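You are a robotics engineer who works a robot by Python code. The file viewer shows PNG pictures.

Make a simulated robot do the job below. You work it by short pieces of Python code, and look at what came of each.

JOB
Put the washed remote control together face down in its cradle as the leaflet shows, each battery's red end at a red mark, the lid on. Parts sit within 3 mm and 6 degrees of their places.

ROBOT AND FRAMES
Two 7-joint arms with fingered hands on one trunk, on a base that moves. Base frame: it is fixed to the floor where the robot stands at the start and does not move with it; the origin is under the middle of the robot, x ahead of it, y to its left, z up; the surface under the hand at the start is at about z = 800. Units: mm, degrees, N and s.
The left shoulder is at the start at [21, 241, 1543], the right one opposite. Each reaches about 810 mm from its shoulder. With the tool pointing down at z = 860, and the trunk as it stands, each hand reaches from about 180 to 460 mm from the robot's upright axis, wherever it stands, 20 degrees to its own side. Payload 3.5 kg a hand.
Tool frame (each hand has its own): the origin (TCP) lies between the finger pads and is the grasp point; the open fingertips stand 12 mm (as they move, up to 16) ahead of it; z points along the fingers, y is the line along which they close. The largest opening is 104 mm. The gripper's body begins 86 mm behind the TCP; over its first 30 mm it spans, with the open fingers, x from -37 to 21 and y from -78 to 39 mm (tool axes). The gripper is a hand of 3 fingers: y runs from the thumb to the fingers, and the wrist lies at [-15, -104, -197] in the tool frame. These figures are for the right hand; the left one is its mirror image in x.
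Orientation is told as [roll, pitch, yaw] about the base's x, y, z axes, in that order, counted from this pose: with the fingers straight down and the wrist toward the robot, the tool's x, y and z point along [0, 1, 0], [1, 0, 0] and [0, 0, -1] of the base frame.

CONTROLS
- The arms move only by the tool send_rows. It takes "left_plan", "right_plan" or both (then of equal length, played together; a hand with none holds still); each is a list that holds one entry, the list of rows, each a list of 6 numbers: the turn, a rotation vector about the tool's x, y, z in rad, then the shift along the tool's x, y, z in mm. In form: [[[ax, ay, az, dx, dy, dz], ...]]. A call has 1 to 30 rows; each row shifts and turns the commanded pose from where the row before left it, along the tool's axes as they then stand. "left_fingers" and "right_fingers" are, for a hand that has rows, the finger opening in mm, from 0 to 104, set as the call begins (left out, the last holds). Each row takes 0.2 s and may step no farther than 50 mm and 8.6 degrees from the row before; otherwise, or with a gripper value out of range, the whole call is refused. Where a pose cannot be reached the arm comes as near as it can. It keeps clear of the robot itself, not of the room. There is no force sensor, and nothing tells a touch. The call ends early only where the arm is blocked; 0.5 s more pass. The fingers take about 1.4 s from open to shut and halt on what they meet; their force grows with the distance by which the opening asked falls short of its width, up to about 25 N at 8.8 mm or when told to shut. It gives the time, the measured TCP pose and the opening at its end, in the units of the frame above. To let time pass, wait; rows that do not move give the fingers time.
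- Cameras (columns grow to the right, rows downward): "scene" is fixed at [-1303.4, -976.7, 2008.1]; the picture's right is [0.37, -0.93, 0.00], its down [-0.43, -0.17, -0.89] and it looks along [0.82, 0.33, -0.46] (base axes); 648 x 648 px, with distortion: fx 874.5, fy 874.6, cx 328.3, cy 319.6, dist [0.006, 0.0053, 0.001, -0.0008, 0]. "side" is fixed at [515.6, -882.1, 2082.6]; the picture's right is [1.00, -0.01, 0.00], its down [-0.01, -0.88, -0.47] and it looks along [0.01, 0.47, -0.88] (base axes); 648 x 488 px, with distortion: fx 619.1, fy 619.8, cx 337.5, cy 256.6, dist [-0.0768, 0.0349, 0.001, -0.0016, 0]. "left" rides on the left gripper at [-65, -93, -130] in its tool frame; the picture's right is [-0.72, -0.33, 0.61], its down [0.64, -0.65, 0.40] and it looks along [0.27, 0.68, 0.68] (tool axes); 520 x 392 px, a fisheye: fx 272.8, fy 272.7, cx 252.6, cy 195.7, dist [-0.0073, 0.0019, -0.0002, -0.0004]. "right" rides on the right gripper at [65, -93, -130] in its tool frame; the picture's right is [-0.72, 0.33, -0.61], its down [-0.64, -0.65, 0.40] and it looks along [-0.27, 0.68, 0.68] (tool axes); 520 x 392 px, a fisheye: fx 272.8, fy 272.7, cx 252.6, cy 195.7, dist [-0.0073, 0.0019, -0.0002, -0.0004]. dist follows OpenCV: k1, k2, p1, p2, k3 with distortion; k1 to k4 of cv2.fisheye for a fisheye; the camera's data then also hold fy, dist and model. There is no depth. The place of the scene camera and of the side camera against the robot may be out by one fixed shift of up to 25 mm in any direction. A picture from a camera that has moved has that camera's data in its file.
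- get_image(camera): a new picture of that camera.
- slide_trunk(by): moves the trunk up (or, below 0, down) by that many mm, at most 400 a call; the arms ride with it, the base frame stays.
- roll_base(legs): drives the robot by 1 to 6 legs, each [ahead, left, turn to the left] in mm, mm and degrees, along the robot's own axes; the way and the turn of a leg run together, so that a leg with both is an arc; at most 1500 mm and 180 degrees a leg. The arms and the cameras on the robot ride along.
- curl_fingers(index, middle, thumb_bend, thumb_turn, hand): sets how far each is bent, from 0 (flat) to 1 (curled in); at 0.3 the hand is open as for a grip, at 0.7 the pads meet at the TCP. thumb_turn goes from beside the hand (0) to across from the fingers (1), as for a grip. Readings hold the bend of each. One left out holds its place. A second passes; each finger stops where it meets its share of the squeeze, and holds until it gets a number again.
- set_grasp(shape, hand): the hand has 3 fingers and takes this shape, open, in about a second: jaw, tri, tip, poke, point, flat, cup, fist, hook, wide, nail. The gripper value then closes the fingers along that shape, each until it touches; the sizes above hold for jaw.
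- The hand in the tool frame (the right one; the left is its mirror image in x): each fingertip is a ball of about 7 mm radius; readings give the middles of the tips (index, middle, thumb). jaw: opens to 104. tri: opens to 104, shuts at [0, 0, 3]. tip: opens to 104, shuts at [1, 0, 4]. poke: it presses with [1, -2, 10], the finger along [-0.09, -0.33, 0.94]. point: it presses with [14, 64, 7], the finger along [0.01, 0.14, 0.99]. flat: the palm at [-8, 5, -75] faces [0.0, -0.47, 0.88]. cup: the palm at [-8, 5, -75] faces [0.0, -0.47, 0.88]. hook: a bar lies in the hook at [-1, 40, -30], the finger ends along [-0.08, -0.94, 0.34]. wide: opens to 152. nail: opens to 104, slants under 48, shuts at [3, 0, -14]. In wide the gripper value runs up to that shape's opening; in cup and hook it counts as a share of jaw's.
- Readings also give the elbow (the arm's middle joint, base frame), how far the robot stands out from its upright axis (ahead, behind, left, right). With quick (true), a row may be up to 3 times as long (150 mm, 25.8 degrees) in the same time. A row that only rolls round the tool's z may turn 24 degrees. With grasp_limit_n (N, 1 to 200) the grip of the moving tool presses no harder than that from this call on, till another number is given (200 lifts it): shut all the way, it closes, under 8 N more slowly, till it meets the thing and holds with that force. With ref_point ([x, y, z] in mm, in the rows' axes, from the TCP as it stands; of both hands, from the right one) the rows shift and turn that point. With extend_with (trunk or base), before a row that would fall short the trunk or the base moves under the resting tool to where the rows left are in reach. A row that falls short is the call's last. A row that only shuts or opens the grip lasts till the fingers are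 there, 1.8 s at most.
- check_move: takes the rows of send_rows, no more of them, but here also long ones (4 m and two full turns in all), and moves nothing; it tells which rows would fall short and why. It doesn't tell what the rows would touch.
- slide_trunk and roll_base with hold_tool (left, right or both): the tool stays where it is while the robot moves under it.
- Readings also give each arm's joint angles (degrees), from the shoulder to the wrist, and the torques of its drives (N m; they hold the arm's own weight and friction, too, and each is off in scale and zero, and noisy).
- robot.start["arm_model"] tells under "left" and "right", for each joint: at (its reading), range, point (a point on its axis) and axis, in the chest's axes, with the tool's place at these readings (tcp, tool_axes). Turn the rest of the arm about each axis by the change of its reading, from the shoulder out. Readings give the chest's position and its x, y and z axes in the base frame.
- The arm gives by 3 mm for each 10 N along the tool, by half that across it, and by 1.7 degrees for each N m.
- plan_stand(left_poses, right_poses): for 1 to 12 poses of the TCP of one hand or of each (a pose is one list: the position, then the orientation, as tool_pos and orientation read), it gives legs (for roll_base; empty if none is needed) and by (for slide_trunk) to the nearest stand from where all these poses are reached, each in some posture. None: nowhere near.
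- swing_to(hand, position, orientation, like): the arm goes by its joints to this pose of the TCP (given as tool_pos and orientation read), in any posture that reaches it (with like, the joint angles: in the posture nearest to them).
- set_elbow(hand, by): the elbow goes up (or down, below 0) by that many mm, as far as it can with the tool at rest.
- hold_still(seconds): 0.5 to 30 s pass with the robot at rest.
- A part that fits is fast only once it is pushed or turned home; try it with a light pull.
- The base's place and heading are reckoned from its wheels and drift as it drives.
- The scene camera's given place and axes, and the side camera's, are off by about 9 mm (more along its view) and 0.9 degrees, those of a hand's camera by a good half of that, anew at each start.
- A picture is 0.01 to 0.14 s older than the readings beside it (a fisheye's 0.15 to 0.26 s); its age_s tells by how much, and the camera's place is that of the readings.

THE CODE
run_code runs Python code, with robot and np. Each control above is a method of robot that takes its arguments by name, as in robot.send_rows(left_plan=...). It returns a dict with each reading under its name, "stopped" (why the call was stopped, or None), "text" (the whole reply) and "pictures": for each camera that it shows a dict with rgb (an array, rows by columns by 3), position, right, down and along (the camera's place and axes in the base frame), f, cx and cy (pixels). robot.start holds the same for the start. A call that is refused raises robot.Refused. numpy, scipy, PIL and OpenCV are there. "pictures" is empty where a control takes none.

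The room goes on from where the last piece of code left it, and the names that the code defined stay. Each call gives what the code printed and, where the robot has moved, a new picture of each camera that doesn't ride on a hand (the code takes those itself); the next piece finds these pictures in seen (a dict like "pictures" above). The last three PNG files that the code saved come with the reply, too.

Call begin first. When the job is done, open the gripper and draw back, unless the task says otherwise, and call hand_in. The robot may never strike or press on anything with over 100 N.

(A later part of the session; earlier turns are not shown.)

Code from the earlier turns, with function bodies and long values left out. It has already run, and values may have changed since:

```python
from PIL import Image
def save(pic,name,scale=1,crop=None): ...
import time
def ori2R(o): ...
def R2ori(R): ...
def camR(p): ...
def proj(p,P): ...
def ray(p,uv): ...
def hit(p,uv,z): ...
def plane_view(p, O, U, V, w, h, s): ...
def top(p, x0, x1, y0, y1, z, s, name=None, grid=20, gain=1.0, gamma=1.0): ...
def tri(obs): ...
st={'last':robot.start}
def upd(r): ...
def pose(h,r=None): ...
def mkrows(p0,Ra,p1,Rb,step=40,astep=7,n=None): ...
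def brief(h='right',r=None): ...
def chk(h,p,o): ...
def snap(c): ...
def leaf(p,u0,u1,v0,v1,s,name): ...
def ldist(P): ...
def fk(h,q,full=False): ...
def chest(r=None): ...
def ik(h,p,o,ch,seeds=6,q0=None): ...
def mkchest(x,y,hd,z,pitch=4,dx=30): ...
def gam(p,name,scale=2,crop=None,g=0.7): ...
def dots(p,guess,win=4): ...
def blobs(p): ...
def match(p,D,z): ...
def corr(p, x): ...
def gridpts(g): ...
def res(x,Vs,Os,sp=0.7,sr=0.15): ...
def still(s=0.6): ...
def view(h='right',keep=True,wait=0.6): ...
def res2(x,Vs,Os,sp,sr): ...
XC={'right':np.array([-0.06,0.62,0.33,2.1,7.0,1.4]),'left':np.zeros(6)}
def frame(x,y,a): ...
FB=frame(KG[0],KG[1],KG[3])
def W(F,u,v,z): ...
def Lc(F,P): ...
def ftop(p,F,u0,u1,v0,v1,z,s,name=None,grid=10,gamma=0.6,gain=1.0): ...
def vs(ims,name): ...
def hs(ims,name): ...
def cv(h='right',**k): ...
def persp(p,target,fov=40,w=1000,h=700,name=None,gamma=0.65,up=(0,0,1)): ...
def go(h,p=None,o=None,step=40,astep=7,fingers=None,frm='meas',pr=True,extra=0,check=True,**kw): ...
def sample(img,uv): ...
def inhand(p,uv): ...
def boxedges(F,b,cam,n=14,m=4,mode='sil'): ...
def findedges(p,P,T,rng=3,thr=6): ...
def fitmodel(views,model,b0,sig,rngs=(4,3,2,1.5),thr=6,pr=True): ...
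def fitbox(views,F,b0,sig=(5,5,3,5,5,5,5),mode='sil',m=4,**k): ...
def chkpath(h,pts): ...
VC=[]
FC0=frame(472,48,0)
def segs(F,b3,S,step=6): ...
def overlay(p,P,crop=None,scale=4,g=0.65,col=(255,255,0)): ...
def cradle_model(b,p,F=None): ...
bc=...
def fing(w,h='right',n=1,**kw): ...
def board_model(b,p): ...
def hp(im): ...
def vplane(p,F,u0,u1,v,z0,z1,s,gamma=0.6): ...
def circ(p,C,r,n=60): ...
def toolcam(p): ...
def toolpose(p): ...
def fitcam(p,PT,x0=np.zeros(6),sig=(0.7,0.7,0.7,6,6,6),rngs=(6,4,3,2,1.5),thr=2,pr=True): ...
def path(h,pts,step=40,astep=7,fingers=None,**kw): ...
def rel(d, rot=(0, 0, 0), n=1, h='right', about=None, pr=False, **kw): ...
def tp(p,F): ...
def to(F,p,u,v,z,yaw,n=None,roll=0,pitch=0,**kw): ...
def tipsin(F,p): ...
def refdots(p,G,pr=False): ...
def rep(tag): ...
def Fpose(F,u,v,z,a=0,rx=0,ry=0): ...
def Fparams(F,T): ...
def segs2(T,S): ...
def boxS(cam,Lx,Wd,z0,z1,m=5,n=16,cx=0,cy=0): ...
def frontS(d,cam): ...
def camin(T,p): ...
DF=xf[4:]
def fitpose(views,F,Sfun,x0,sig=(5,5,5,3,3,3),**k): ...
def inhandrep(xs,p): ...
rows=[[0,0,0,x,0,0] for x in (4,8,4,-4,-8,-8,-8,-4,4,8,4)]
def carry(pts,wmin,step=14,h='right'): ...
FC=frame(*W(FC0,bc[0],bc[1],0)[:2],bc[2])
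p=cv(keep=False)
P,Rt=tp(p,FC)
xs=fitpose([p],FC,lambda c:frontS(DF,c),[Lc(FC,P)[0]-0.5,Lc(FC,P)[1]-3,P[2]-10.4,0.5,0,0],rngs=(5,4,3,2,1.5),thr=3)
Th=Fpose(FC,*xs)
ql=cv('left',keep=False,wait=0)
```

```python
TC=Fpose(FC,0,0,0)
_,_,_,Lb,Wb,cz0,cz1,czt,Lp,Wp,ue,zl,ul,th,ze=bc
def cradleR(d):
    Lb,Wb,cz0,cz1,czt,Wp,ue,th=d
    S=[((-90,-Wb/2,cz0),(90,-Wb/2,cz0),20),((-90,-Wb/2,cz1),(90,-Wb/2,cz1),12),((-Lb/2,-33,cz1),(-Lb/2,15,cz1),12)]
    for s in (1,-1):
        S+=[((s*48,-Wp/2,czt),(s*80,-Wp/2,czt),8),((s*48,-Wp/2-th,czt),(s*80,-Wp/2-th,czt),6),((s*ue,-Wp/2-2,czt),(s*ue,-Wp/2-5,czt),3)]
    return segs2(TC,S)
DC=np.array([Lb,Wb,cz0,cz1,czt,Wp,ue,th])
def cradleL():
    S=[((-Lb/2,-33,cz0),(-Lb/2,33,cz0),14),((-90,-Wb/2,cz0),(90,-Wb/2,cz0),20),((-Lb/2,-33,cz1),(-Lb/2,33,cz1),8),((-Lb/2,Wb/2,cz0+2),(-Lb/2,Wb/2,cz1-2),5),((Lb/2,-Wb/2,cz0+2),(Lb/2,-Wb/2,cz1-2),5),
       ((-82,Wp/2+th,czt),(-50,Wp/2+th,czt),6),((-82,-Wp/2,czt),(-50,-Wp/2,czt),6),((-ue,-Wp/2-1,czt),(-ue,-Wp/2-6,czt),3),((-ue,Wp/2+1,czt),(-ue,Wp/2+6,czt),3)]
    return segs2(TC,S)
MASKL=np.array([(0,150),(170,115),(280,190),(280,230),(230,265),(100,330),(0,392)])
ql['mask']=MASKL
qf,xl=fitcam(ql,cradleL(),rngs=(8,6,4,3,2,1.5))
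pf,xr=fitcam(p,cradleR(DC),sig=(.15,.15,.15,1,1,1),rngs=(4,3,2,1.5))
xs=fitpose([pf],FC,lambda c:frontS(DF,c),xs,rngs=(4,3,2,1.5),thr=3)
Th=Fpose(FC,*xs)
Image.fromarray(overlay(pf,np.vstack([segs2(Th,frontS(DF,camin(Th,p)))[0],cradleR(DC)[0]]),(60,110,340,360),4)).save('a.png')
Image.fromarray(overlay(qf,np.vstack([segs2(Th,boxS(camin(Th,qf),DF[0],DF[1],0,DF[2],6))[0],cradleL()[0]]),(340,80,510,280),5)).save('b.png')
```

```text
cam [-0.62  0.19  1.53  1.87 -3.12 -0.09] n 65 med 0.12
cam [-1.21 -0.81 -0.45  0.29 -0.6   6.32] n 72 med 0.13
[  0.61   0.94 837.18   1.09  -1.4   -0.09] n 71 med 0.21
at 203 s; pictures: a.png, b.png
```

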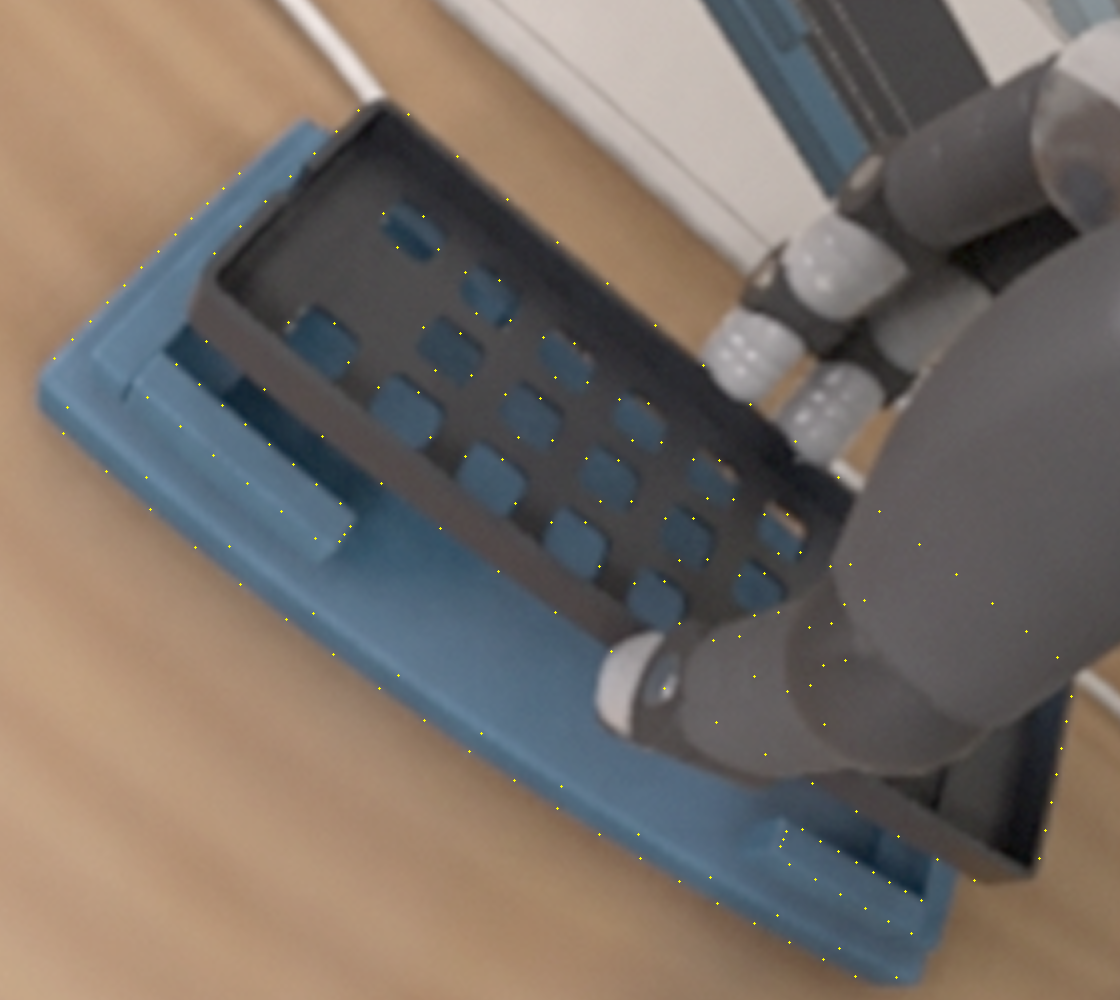

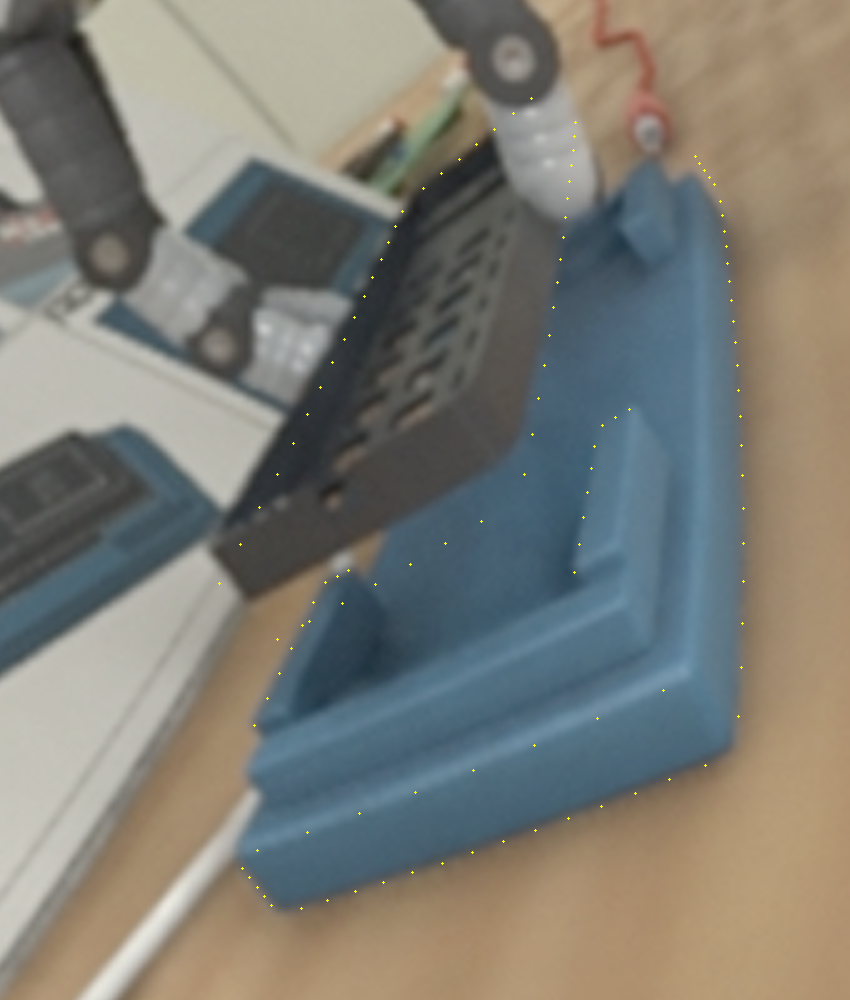

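```python
import itertools
def raybox(C,P,lo,hi):
    # does the segment C->P pass through the box?
    d=P-C
    with np.errstate(divide='ignore',invalid='ignore'):
        t0=(lo-C)/d;t1=(hi-C)/d
    tn=np.nanmax(np.minimum(t0,t1),1);tf=np.nanmin(np.maximum(t0,t1),1)
    return (tn<tf)&(tn<1)&(tf>0)
def edgelist(parts,cam,step=5):
    # parts: list of (T,[(lo,hi,r,use)]) ; gives static description of the visible outline points
    out=[]
    for pi,(T,B) in enumerate(parts):
        c=T[1].T@(cam-T[0])
        for bi,(lo,hi,r,use) in enumerate(B):
            if not use: continue
            lo=np.array(lo,float);hi=np.array(hi,float)
            for ax in range(3):
                a,b=[k for k in range(3) if k!=ax];Ln=hi[ax]-lo[ax]-2*r-2.0
                if Ln<1.0: continue
                n=max(1,int(round(Ln/step)));ss=(np.arange(n)+.5)/n
                for sa,sb in itertools.product((0,1),(0,1)):
                    va=c[a]>hi[a]-r if sa else c[a]<lo[a]+r; vb=c[b]>hi[b]-r if sb else c[b]<lo[b]+r
                    if va!=vb: out+=[(pi,bi,ax,a,b,sa,sb,s) for s in ss]
    E=np.array(out);P,_=edgepts(parts,cam,E);keep=np.ones(len(E),bool)
    for pi,(T,B) in enumerate(parts):
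        c=T[1].T@(cam-T[0]);Pl=(P-T[0])@T[1]
        for bi,(lo,hi,r,use) in enumerate(B):
            own=(E[:,0]==pi)&(E[:,1]==bi)
            keep&=own|~raybox(c,Pl,np.array(lo)-0.7,np.array(hi)+0.7) | ((pi==-1))
    return E[keep]
def edgepts(parts,cam,E):
    P=np.zeros((len(E),3));D=np.zeros((len(E),3));Ei=E[:,:7].astype(int)
    for pi,(T,B) in enumerate(parts):
        mk=Ei[:,0]==pi
        if not mk.any(): continue
        e=Ei[mk];s=E[mk,7];n=len(e);ar=np.arange(n);c=T[1].T@(cam-T[0])
        LO_=np.array([b[0] for b in B],float)[e[:,1]];HI=np.array([b[1] for b in B],float)[e[:,1]];r=np.array([b[2] for b in B],float)[e[:,1]]
        Q=np.zeros((n,3));t=np.zeros((n,3));o=np.zeros((n,3));ax,a,b,sa,sb=e[:,2:7].T
        Q[ar,ax]=LO_[ar,ax]+r+1+(HI[ar,ax]-LO_[ar,ax]-2*r-2)*s;t[ar,ax]=1
        Q[ar,a]=np.where(sa,HI[ar,a]-r,LO_[ar,a]+r);Q[ar,b]=np.where(sb,HI[ar,b]-r,LO_[ar,b]+r);o[ar,a]=2*sa-1;o[ar,b]=2*sb-1
        nn=np.cross(t,Q-c);nn/=np.linalg.norm(nn,axis=1)[:,None];nn*=np.sign((nn*o).sum(1))[:,None]
        P[mk]=T[0]+(Q+nn*r[:,None])@T[1].T;D[mk]=t@T[1].T
    return P,D
def fitscene(views,scene,x0,sig,camsig,rngs=(4,3,2,1.5),thr=3,pr=True,step=5,extra=None):
    # scene(x,k)->parts ; camsig[k]=(rot,pos) prior of a per-view correction
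    n=len(x0);x0=np.r_[x0,np.zeros(6*len(views))];sg=np.r_[sig,np.concatenate([[a]*3+[b]*3 for a,b in camsig])].astype(float)
    free=sg>0;x=x0.copy()
    def full(y): z=x0.copy();z[free]=y;return z
    for rng in rngs:
        cams=[corr(p,x[n+6*k:n+6*k+6]) for k,p in enumerate(views)]
        EL=[edgelist(scene(x[:n],k),c['position'],step) for k,c in enumerate(cams)]
        def pts(z,k,c):
            P,D=edgepts(scene(z[:n],k),c['position'],EL[k])
            if extra:
                e=extra(z[:n],k,cams[k])
                if e is not None:P=np.vstack([P,e[0]]);D=np.vstack([D,e[1]])
            return P,D
        M=[findedges(c,*pts(x,k,c),rng,thr) for k,c in enumerate(cams)]
        def data(z):
            o=[]
            for k,p in enumerate(views):
                c=corr(p,z[n+6*k:n+6*k+6]);e,nn,ok=M[k]
                o.append((((proj(c,pts(z,k,c)[0])-e)*nn).sum(1))[ok])
            return np.concatenate(o)
        for it in range(4):
            r=data(x);sc=max(0.35,rng/3) if it<2 else 0.35;w=1/np.sqrt(1+(r/sc)**2)/0.4
            J=np.array([(data(x+1e-3*np.eye(len(x))[i])-r)/1e-3 for i in np.nonzero(free)[0]]).T if it==0 else J
            A=np.vstack([J*w[:,None],np.diag(1/sg[free])]);b=-np.r_[r*w,((x-x0)[free]/sg[free])]
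            x[free]+=np.linalg.lstsq(A,b,rcond=None)[0]
    cams=[corr(p,x[n+6*k:n+6*k+6]) for k,p in enumerate(views)]
    for k,c in enumerate(cams): c['pts']=pts(x,k,c)[0];c['ok']=M[k][2];c['dx']=x[n+6*k:n+6*k+6]
    sd=np.zeros(len(x));sd[free]=np.sqrt(np.diag(np.linalg.inv(A.T@A)))
    if pr: print('fit',x[:n],'sd',sd[:n],'n',len(r),'med',np.round(np.median(np.abs(r)),2))
    return x[:n],cams
def cradleB(d):
    Lb,Wb,z0,z1,zt,Lp,Wp,ue,zl,ul,th,ze,rb,rw=d
    B=[((-Lb/2,-Wb/2,z0),(Lb/2,Wb/2,z1),rb,1)]
    for s in (1,-1):
        a,b=sorted((s*Lp/2,s*(Lp/2+th)));B.append(((a,-Wp/2-th,z1-3),(b,Wp/2+th,ze),rw,1))
        a,b=sorted((s*ul,s*(Lp/2)));B.append(((a,-Wp/2,z1-3),(b,Wp/2,zl),0.3,1))
        for t in (1,-1):
            a,b=sorted((s*ue,s*Lp/2));c,e=sorted((t*Wp/2,t*(Wp/2+th)));B.append(((a,c,z1-3),(b,e,zt),rw,1))
    return B
def frontB(): return [((-DF[0]/2,-DF[1]/2,0),(DF[0]/2,DF[1]/2,DF[2]),0.3,1)]
OPENMASK=np.array([(248,165),(275,135),(320,110),(350,108),(520,140),(520,392),(440,392),(440,325),(372,250),(305,298),(250,335),(195,348),(182,335),(185,310),(210,282),(255,245),(265,215),(260,200),(248,185)])
for v in VC: v['mask']=OPENMASK
ql0=corr(ql,xl);ql0['mask']=np.array([(0,150),(170,115),(280,190),(330,150),(340,0),(450,0),(462,100),(462,125),(440,125),(420,110),(400,165),(370,160),(280,230),(230,265),(100,330),(0,392)])
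views=VC+[p,ql0]
def sc1(x,k):
    parts=[(Fpose(FC,x[0],x[1],0,x[2]),cradleB(x[3:17]))]
    if k>=5: parts.append((Fpose(FC,*x[17:23]),frontB()))
    return parts
x0=np.r_[0,0,0,196,76,801,815,825.5,171,49,45,819,73.5,7.5,823,1.5,0.8,-1,0,843,1.2,0,0]
t0=time.time()
xx,cams=fitscene(views,sc1,x0,[2,2,1,3,3,2,2,2,2,2,2,3,2,1,2,1,.5,3,3,3,2,2,2],[(0.08,0.6)]*6+[(1,4)],rngs=(4,3,2,1.5))
print(time.time()-t0,[c['dx'] for c in cams])
def ov(c,crop,scale=4): return overlay(c,c['pts'][c['ok']],crop,scale)
Image.fromarray(ov(cams[5],(60,110,340,360))).save('a.png');Image.fromarray(ov(cams[6],(340,80,510,280),5)).save('b.png');Image.fromarray(ov(cams[0],(0,90,260,340))).save('c.png')
```

```text
fit [ -0.47   0.02   0.   197.52  74.76 801.52 815.51 826.36 171.49  49.04  44.88 819.    73.5    7.13 824.06   1.63   0.83  -0.49  -1.1  842.44   1.05
   0.4    0.03] sd [0.27 0.33 0.04 0.43 0.21 0.49 0.46 0.43 0.39 0.18 0.13 3.   2.   0.12 0.43 0.38 0.29 0.32 0.3  0.34 0.11 0.22 0.11] n 879 med 0.09
1.471100091934204 [array([ 0.03, -0.02,  0.01, -0.4 , -0.18,  0.09]), array([-0.01,  0.06,  0.03,  0.42,  0.2 ,  0.45]), array([ 0.04, -0.02,  0.02, -0.15, -0.66,  0.02]), array([ 0.07, -0.1 ,  0.06, -0.41, -1.48, -0.82]), array([ 0.01,  0.03, -0.03,  0.84,  0.54,  0.45]), array([-0.07, -0.03,  0.02,  0.01,  1.43,  0.35]), array([ 1.04,  0.06, -1.81, -2.09,  7.43, -1.09])]
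at 203 s; pictures: a.png, b.png, c.png
```

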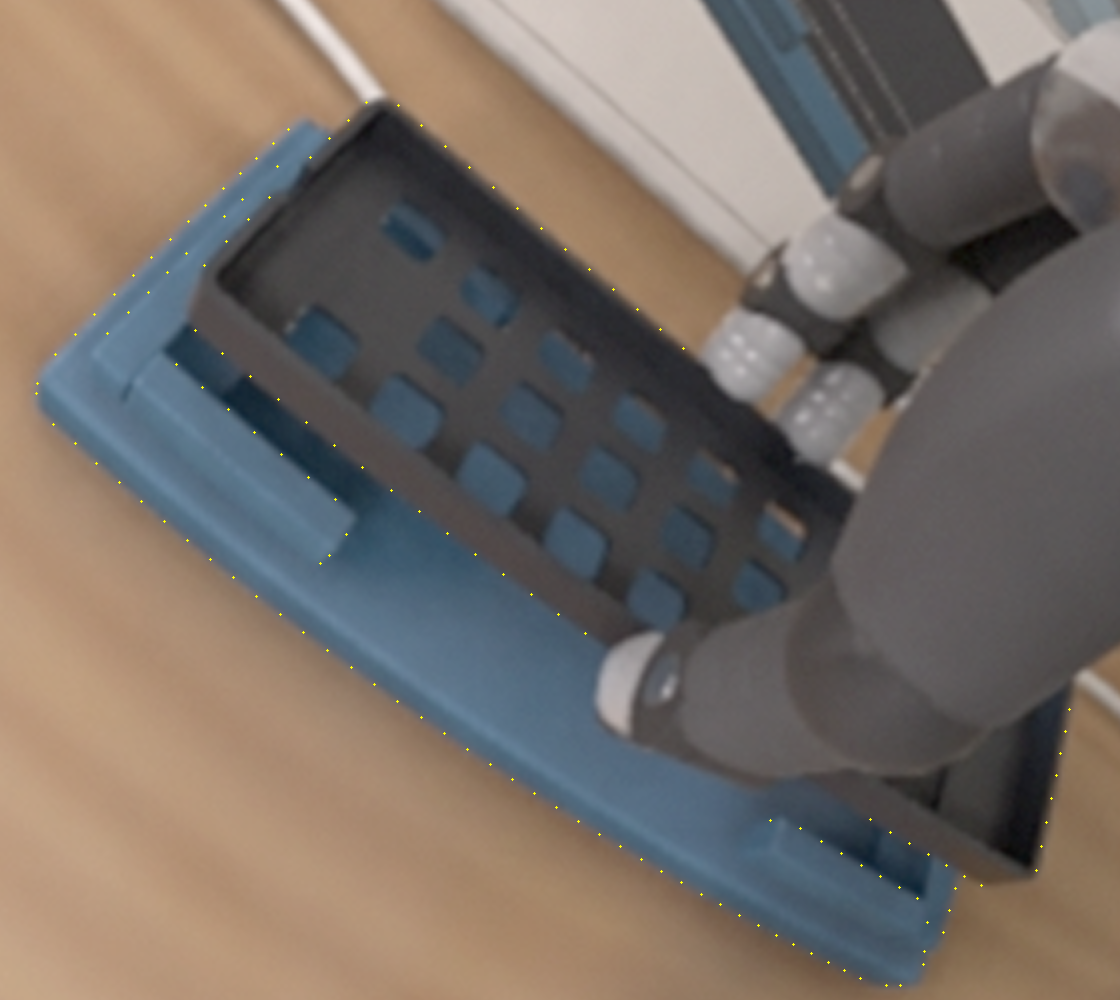

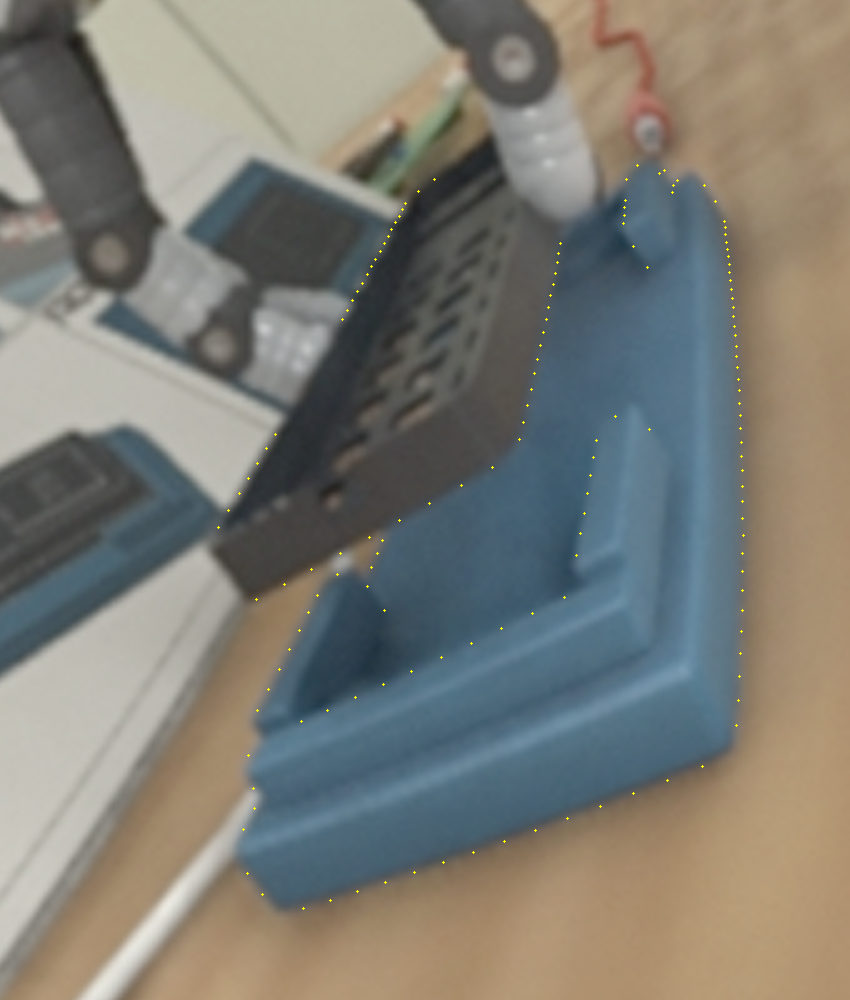

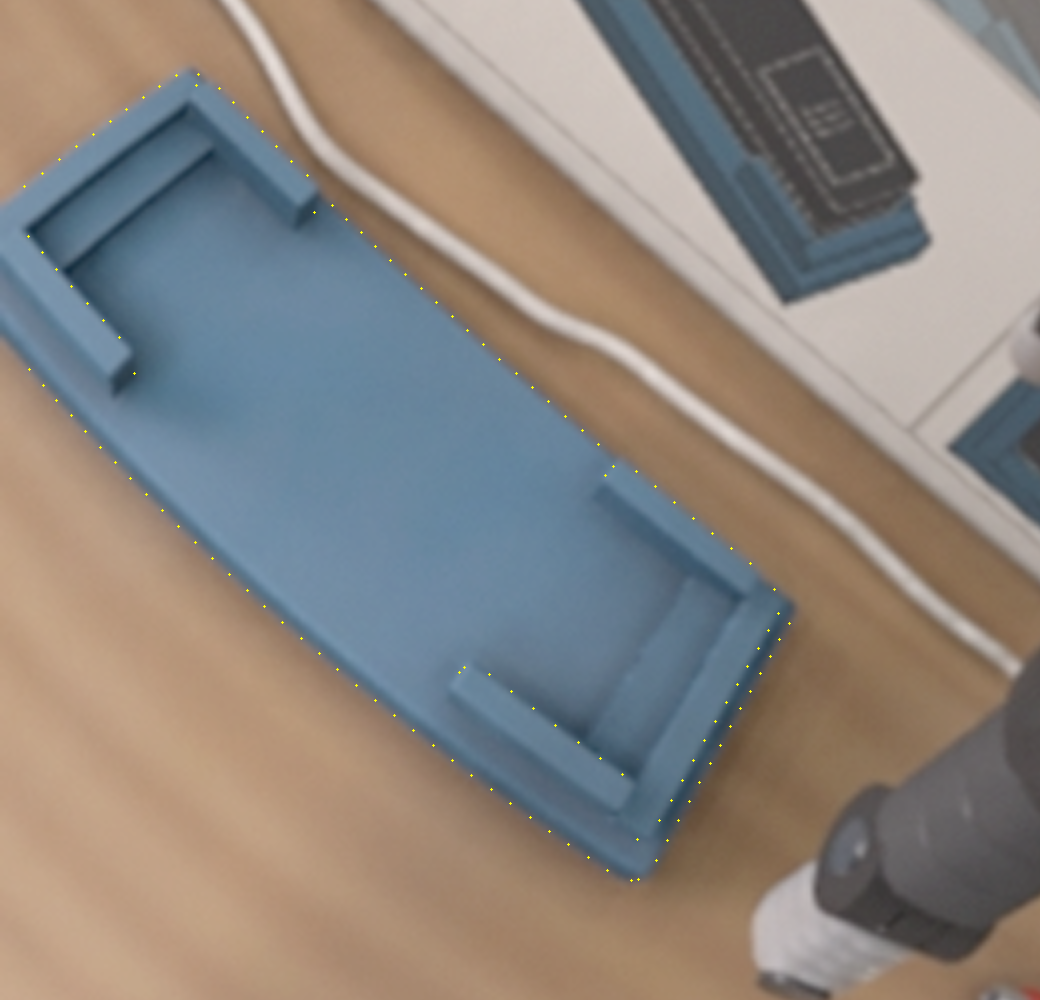

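```python
FC=frame(*W(FC,xx[0],xx[1],0)[:2],bc[2]+xx[2]);DCR=xx[3:17].copy();TC=Fpose(FC,0,0,0);CRB=cradleB(DCR)
XC['left']=xl+cams[6]['dx']
QL={'cam':{k:cams[6][k] for k in ('position','right','down','along')}}
MASKL=np.array([(0,150),(170,115),(280,190),(280,230),(230,265),(100,330),(0,392)])
def leftview():
    q=cv('left',keep=False,wait=0);q.update(QL['cam']);q['mask']=MASKL;return q
def both(wait=0.6):
    p=cv(keep=False,wait=wait);return p,leftview()
def fingerboxes(p):
    P,Rt=toolpose(p);tips=np.array(st['last']['right_fingertips']);B=[]
    for t in tips:
        s=np.sign(t[1]);B.append(((t[0]-9,min(t[1]-9*s,t[1]+22*s),t[2]-70),(t[0]+9,max(t[1]-9*s,t[1]+22*s),t[2]+8),0,0))
    return ((P,Rt),B)
def meas(Bfun,x0,fixed=(),sig=(3,3,3,2,2,2),rngs=(4,3,2,1.5),pq=None,extra=None,pr=True,thr=3):
    p,q=pq or both();fb=fingerboxes(p)
    x,cams=fitscene([p,q],lambda x,k:[(TC,CRB),(Fpose(FC,*x),Bfun),*fixed,fb],np.array(x0,float),sig,[(0.08,0.7),(0.15,0.7)],rngs=rngs,extra=extra,pr=pr,thr=thr)
    QL['cam']={k:cams[1][k] for k in ('position','right','down','along')}
    return x,cams
def show(cams,cr=(60,110,340,360),cl=(340,80,510,280)):
    Image.fromarray(ov(cams[0],cr)).save('a.png');Image.fromarray(ov(cams[1],cl,5)).save('b.png')
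def correct(x,tgt,g=0.7,gz=1.0,gr=0.7,n=None,rot=(1,1,1)):
    e=np.array(tgt,float)-x;d=FC[1]*e[0]*g+FC[2]*e[1]*g+np.array([0,0,e[2]*gz])
    rv=(np.array([0,0,e[3]])*rot[0]+FC[1]*e[4]*rot[1]+FC[2]*e[5]*rot[2])*gr
    rel(d,rv,n=n or max(1,int(np.ceil(np.linalg.norm(d)/4))),about=Fpose(FC,*x)[0])
    return x+np.r_[e[:2]*g,e[2]*gz,e[3:]*gr*np.array(rot)]
xs=np.array([0,-1.1,842.4,1.05,0.4,0.03])
xs=correct(xs,[0,0,833,0,0,0]);xs,cams=meas(frontB(),xs)
xs=correct(xs,[0,0,829.5,0,0,0],0.6,gr=0.5);xs,cams=meas(frontB(),xs);print(st['last']['right_width'])
show(cams)
```

```text
fit [ -0.18  -1.   832.45  -0.26   0.17  -0.02] sd [0.11 0.14 0.17 0.11 0.23 0.12] n 247 med 0.1
fit [  1.54   0.45 828.57  -1.91   0.94  -0.11] sd [0.11 0.13 0.16 0.11 0.23 0.1 ] n 249 med 0.14
42.5
at 206 s; pictures: scene, side, a.png, b.png
```

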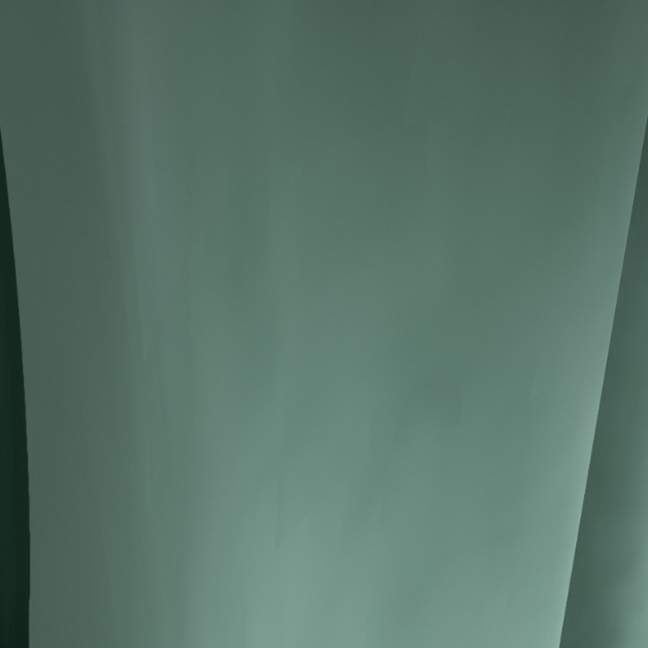

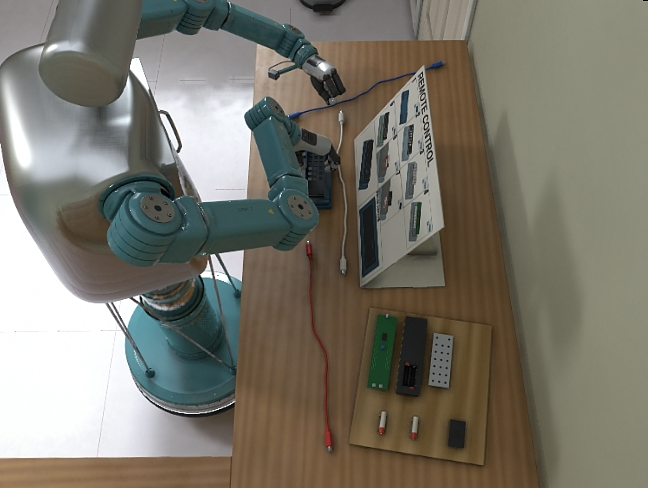

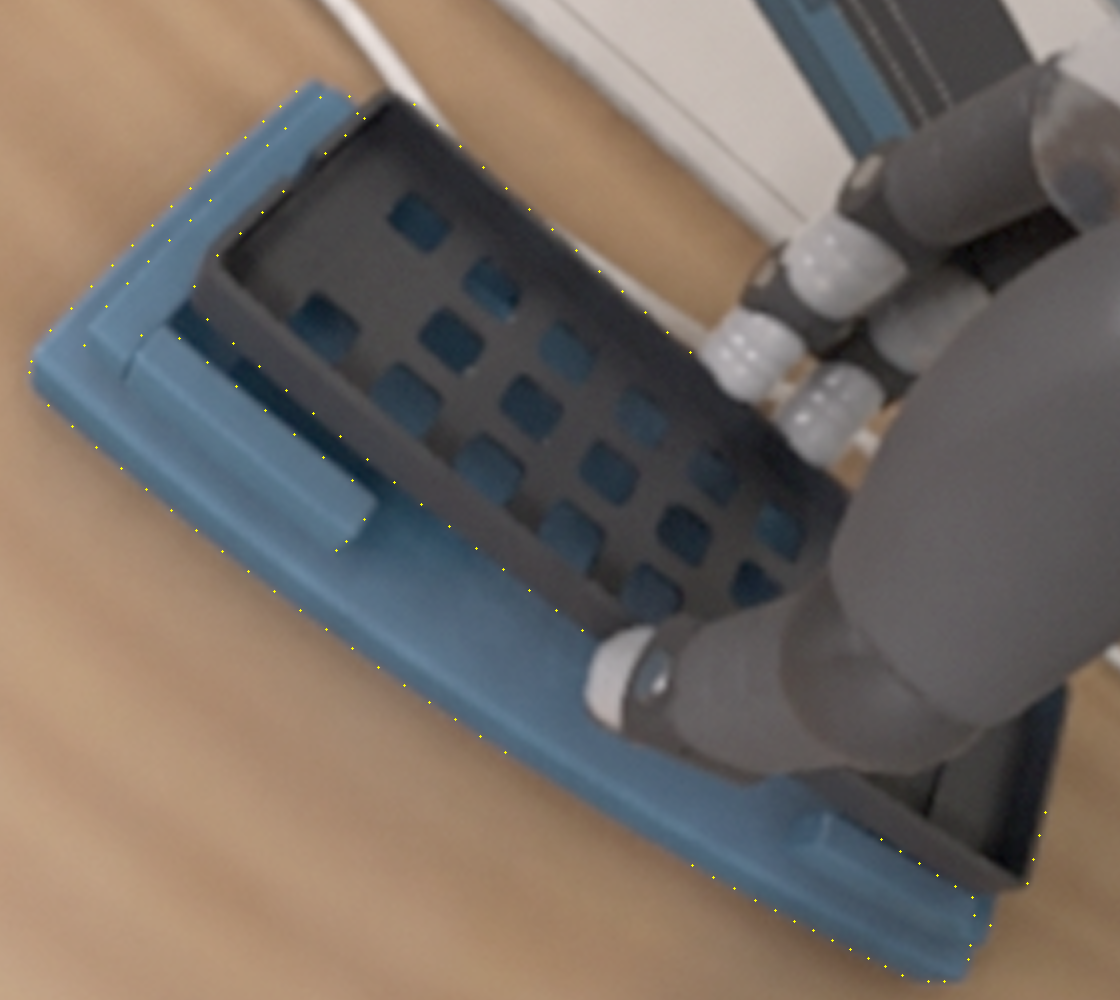

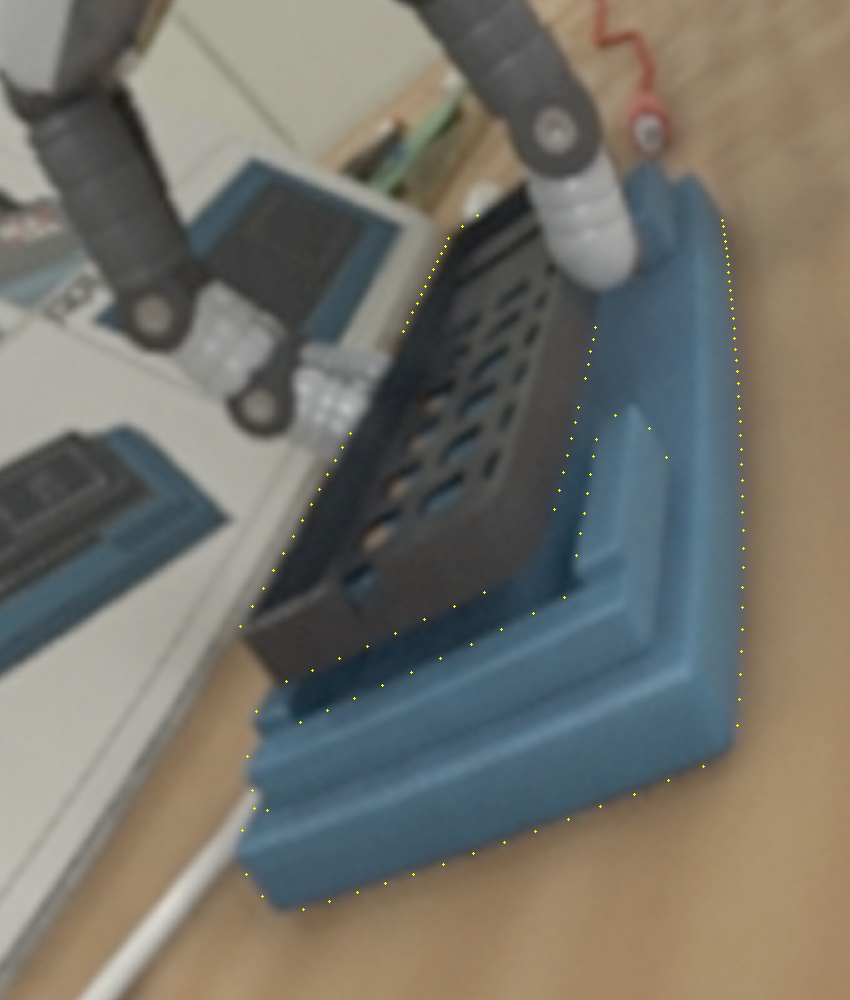

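```python
for i in range(5):
    xs=correct(xs,[0,0,828.6,0,0,0],0.7,gz=0.7,gr=0.8,rot=(1,0,0.5));xs,cams=meas(frontB(),xs);print('   w',st['last']['right_width'],st['last']['right_orientation'],st['last']['right_bend'])
    if abs(xs[0])<0.5 and abs(xs[1])+abs(xs[3])*1.45<0.6: break
show(cams)
```

```text
fit [  1.07   0.4  828.56   0.7    0.83  -0.12] sd [0.11 0.12 0.16 0.1  0.23 0.1 ] n 244 med 0.11
   w 42.5 [-0.1, 0.1, 0.8] [0.54, 0.55, 0.52, 1.0]
fit [  0.19   0.12 828.38   0.73   0.75  -0.11] sd [0.11 0.12 0.15 0.11 0.24 0.1 ] n 223 med 0.1
   w 42.6 [-0.1, 0.1, 0.8] [0.54, 0.55, 0.52, 1.0]
fit [ -0.27  -0.39 829.43  -0.82   0.37   0.37] sd [0.11 0.15 0.16 0.15 0.21 0.1 ] n 242 med 0.15
   w 42.6 [0.4, 0.4, 0.0] [0.54, 0.55, 0.52, 1.0]
fit [  0.9   -0.5  828.49  -0.9    0.76  -0.17] sd [0.12 0.14 0.17 0.12 0.24 0.11] n 247 med 0.17
   w 42.6 [-0.1, 0.1, 0.5] [0.54, 0.55, 0.52, 1.0]
fit [ -0.33   0.11 829.08   0.81   0.91   0.03] sd [0.11 0.12 0.16 0.1  0.22 0.1 ] n 236 med 0.11
   w 42.6 [-0.1, 0.3, 1.2] [0.54, 0.55, 0.52, 1.0]
at 212 s; pictures: scene, side, a.png, b.png
```

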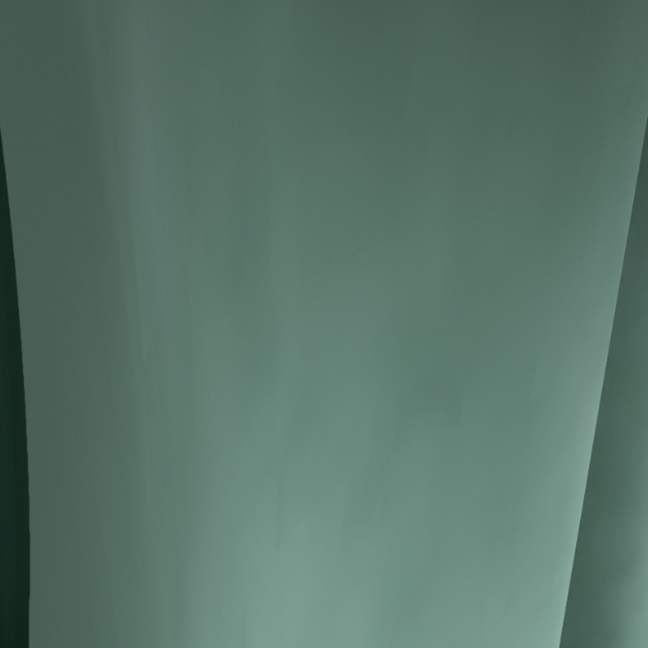

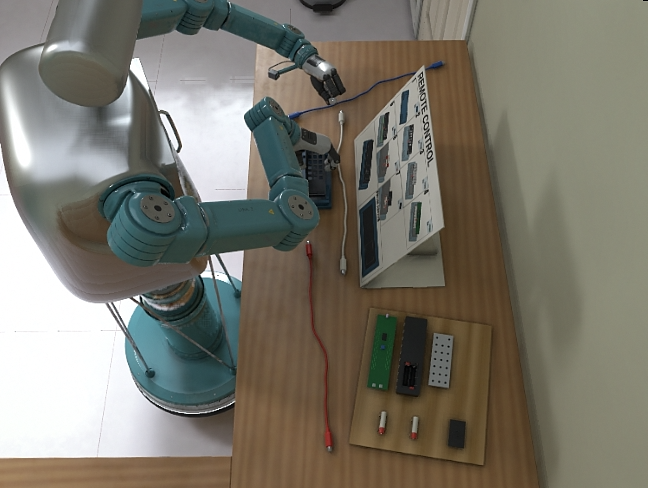

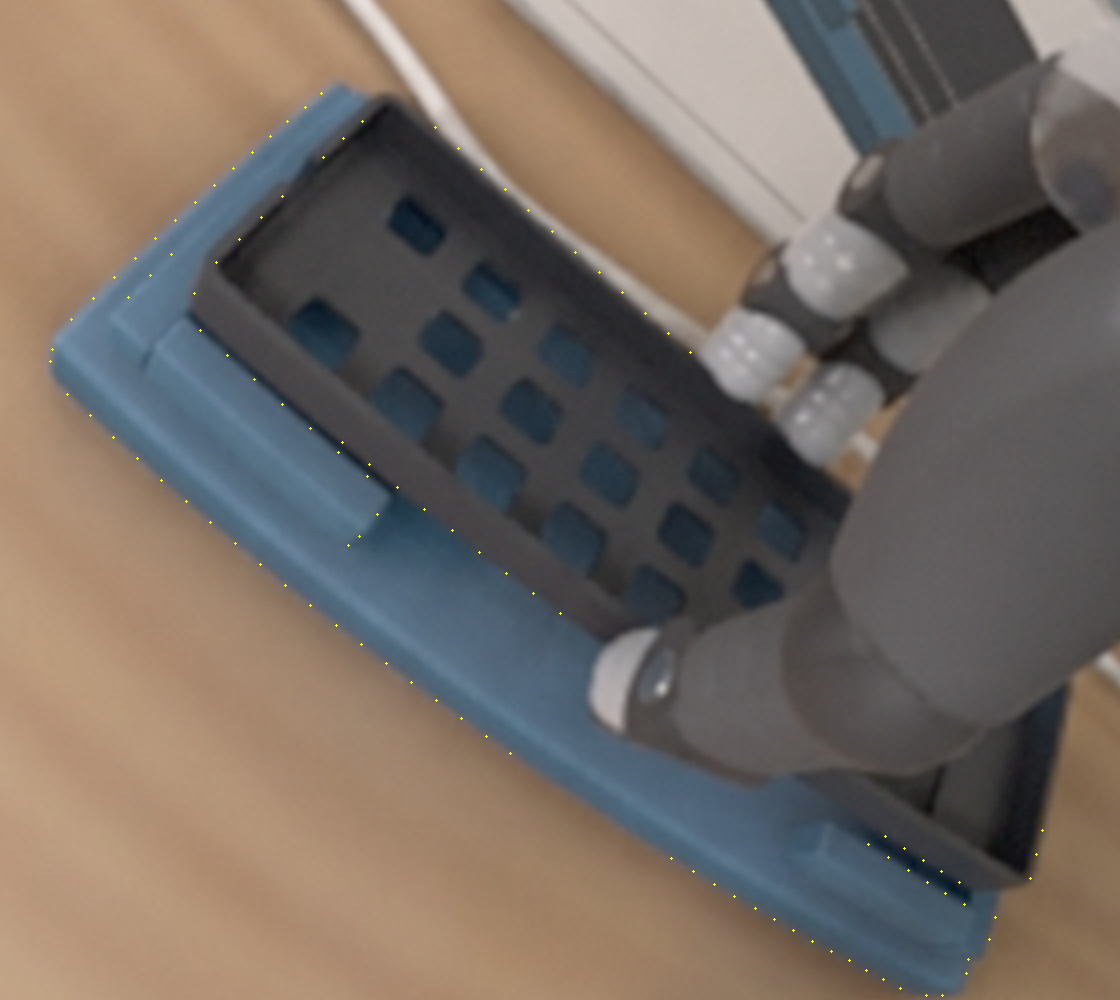

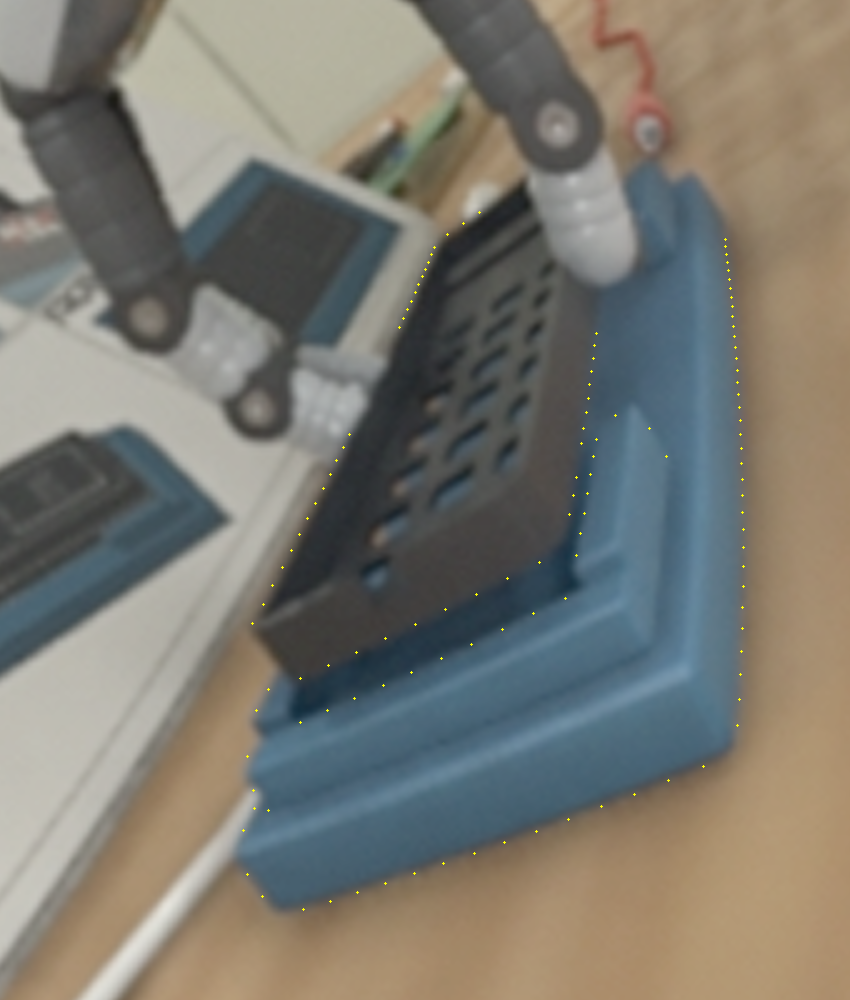

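```python
def tz(cams): return Lc(FC,toolpose(cams[0])[0])
for zt_ in (827.3,826,824.7,823.4):
    xs=correct(xs,[0,0,zt_,0,0,0],0.4,gz=1.0,gr=0.4,rot=(1,0,0));xs,cams=meas(frontB(),xs);print('   w',st['last']['right_width'],tz(cams),st['last']['right_joint torques'])
    if abs(xs[5])>1.5 or abs(xs[4])>3: break
show(cams)
```

```text
fit [ -0.48  -0.79 827.1   -0.26   0.19  -0.14] sd [0.12 0.13 0.16 0.12 0.27 0.1 ] n 206 med 0.13
   w 42.6 [ -1.4    2.51 838.65] [8.6, -5.57, 2.78, 1.85, -0.76, -0.02, 0.05]
fit [ -0.36  -0.39 825.9    0.34   0.3    0.07] sd [0.11 0.15 0.15 0.17 0.26 0.1 ] n 205 med 0.12
   w 42.6 [ -1.36   2.43 837.54] [8.98, -5.53, 2.87, 2.0, -0.7, -0.01, 0.04]
fit [ -0.63   0.47 824.05   0.31   1.    -0.09] sd [0.12 0.21 0.22 0.26 0.45 0.2 ] n 208 med 0.09
   w 42.6 [ -1.6    3.01 835.82] [8.83, -4.99, 2.8, 1.99, -0.79, -0.08, 0.05]
fit [  0.02  -0.4  824.07   0.05   0.8   -0.01] sd [0.11 0.22 0.22 0.27 0.49 0.2 ] n 195 med 0.08
   w 42.6 [ -0.97   2.32 835.73] [8.79, -5.43, 2.95, 1.9, -0.74, -0.05, 0.01]
at 216 s; pictures: scene, side, a.png, b.png
```

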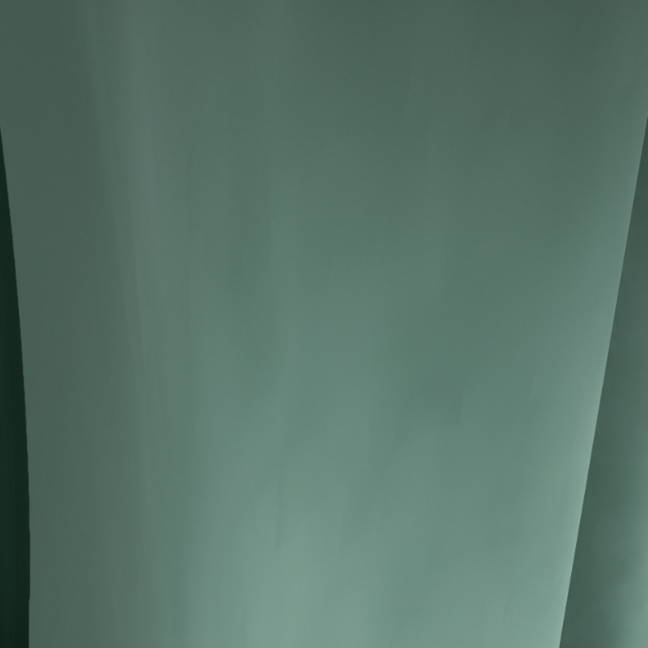

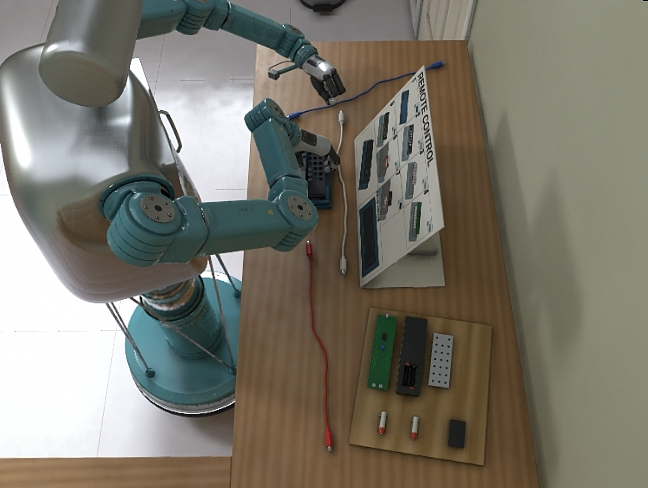

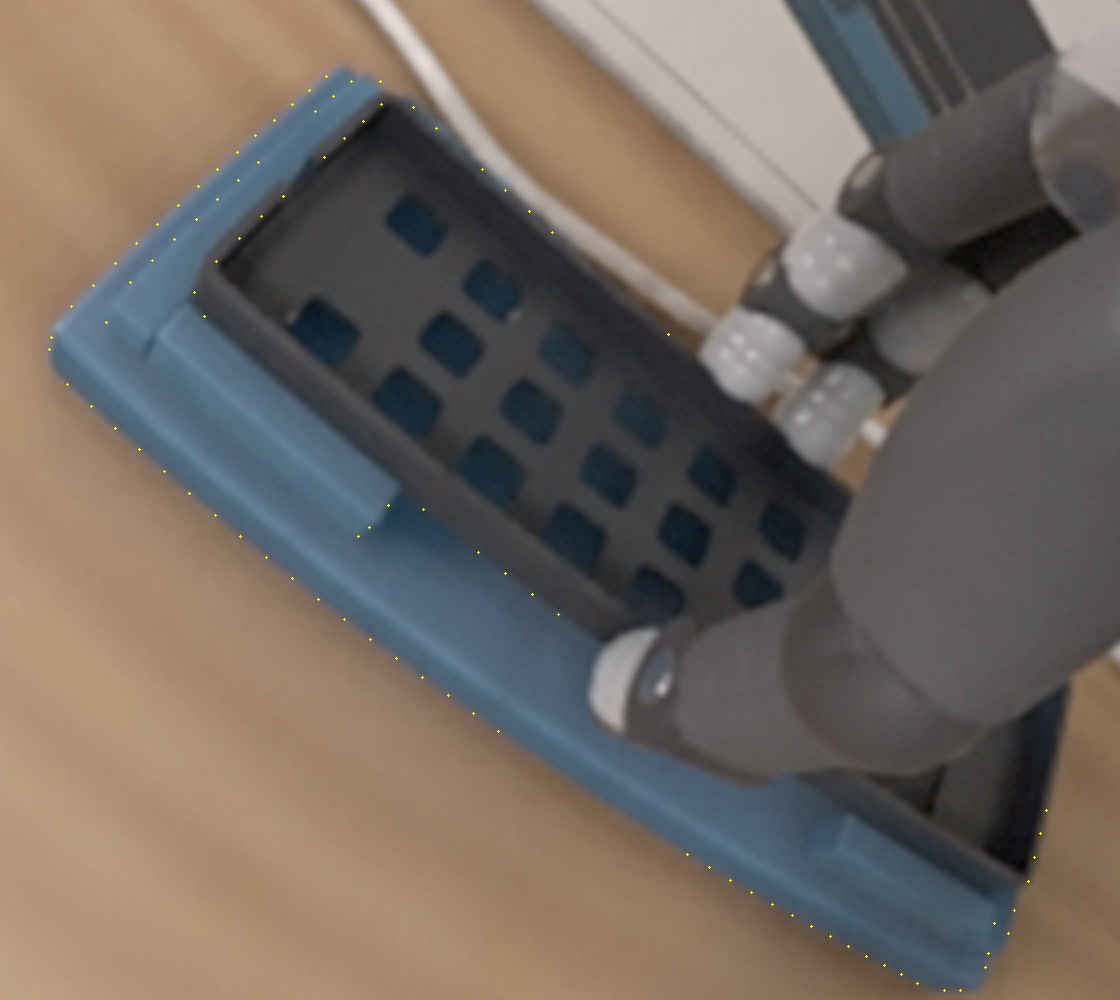

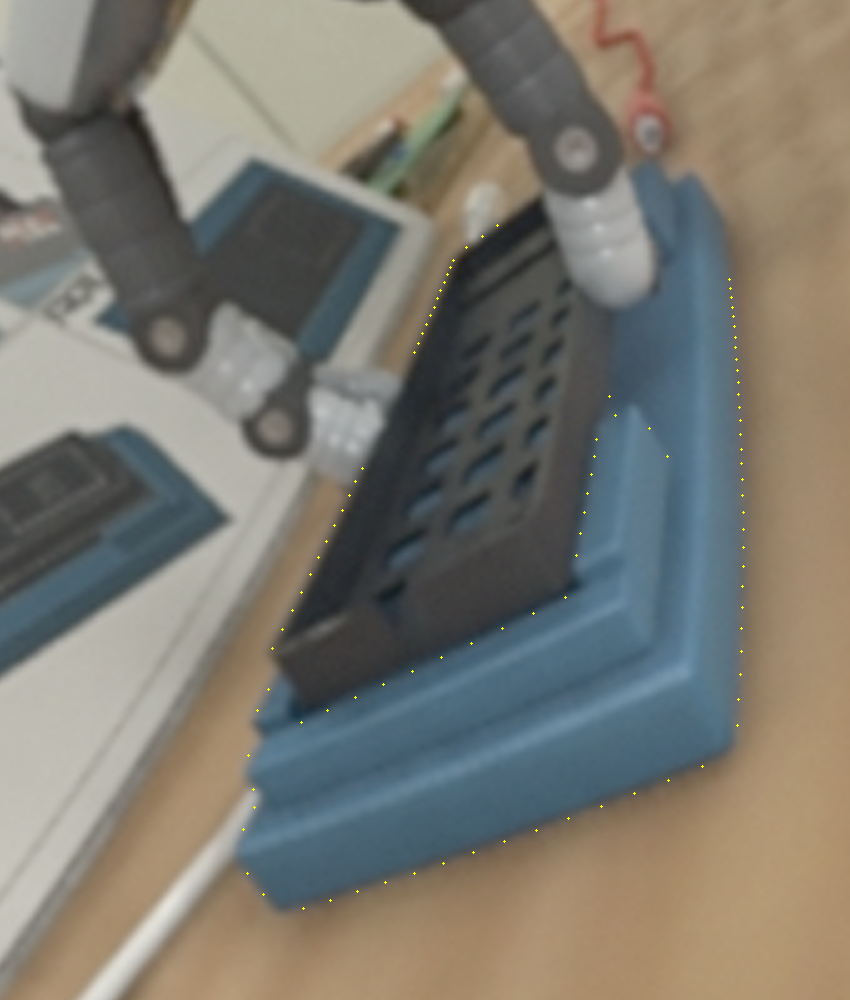

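```python
for i in range(4):
    z0=xs[2]
    rel([0,0,-1.6]);xs[2]-=1;xs,cams=meas(frontB(),xs);print('   w',st['last']['right_width'],tz(cams),st['last']['right_joint torques'])
    if abs(xs[5])>1.2 or abs(xs[4])>3 or (i>0 and xs[2]>z0-0.5): break
show(cams)
```

```text
fit [  0.19  -1.35 823.35   0.02  -1.5    1.69] sd [0.11 0.22 0.19 0.24 0.42 0.16] n 188 med 0.11
   w 42.6 [ -0.8    2.59 833.56] [8.44, -5.29, 2.89, 1.97, -0.71, -0.06, -0.02]
at 218 s; pictures: scene, side, a.png, b.png
```

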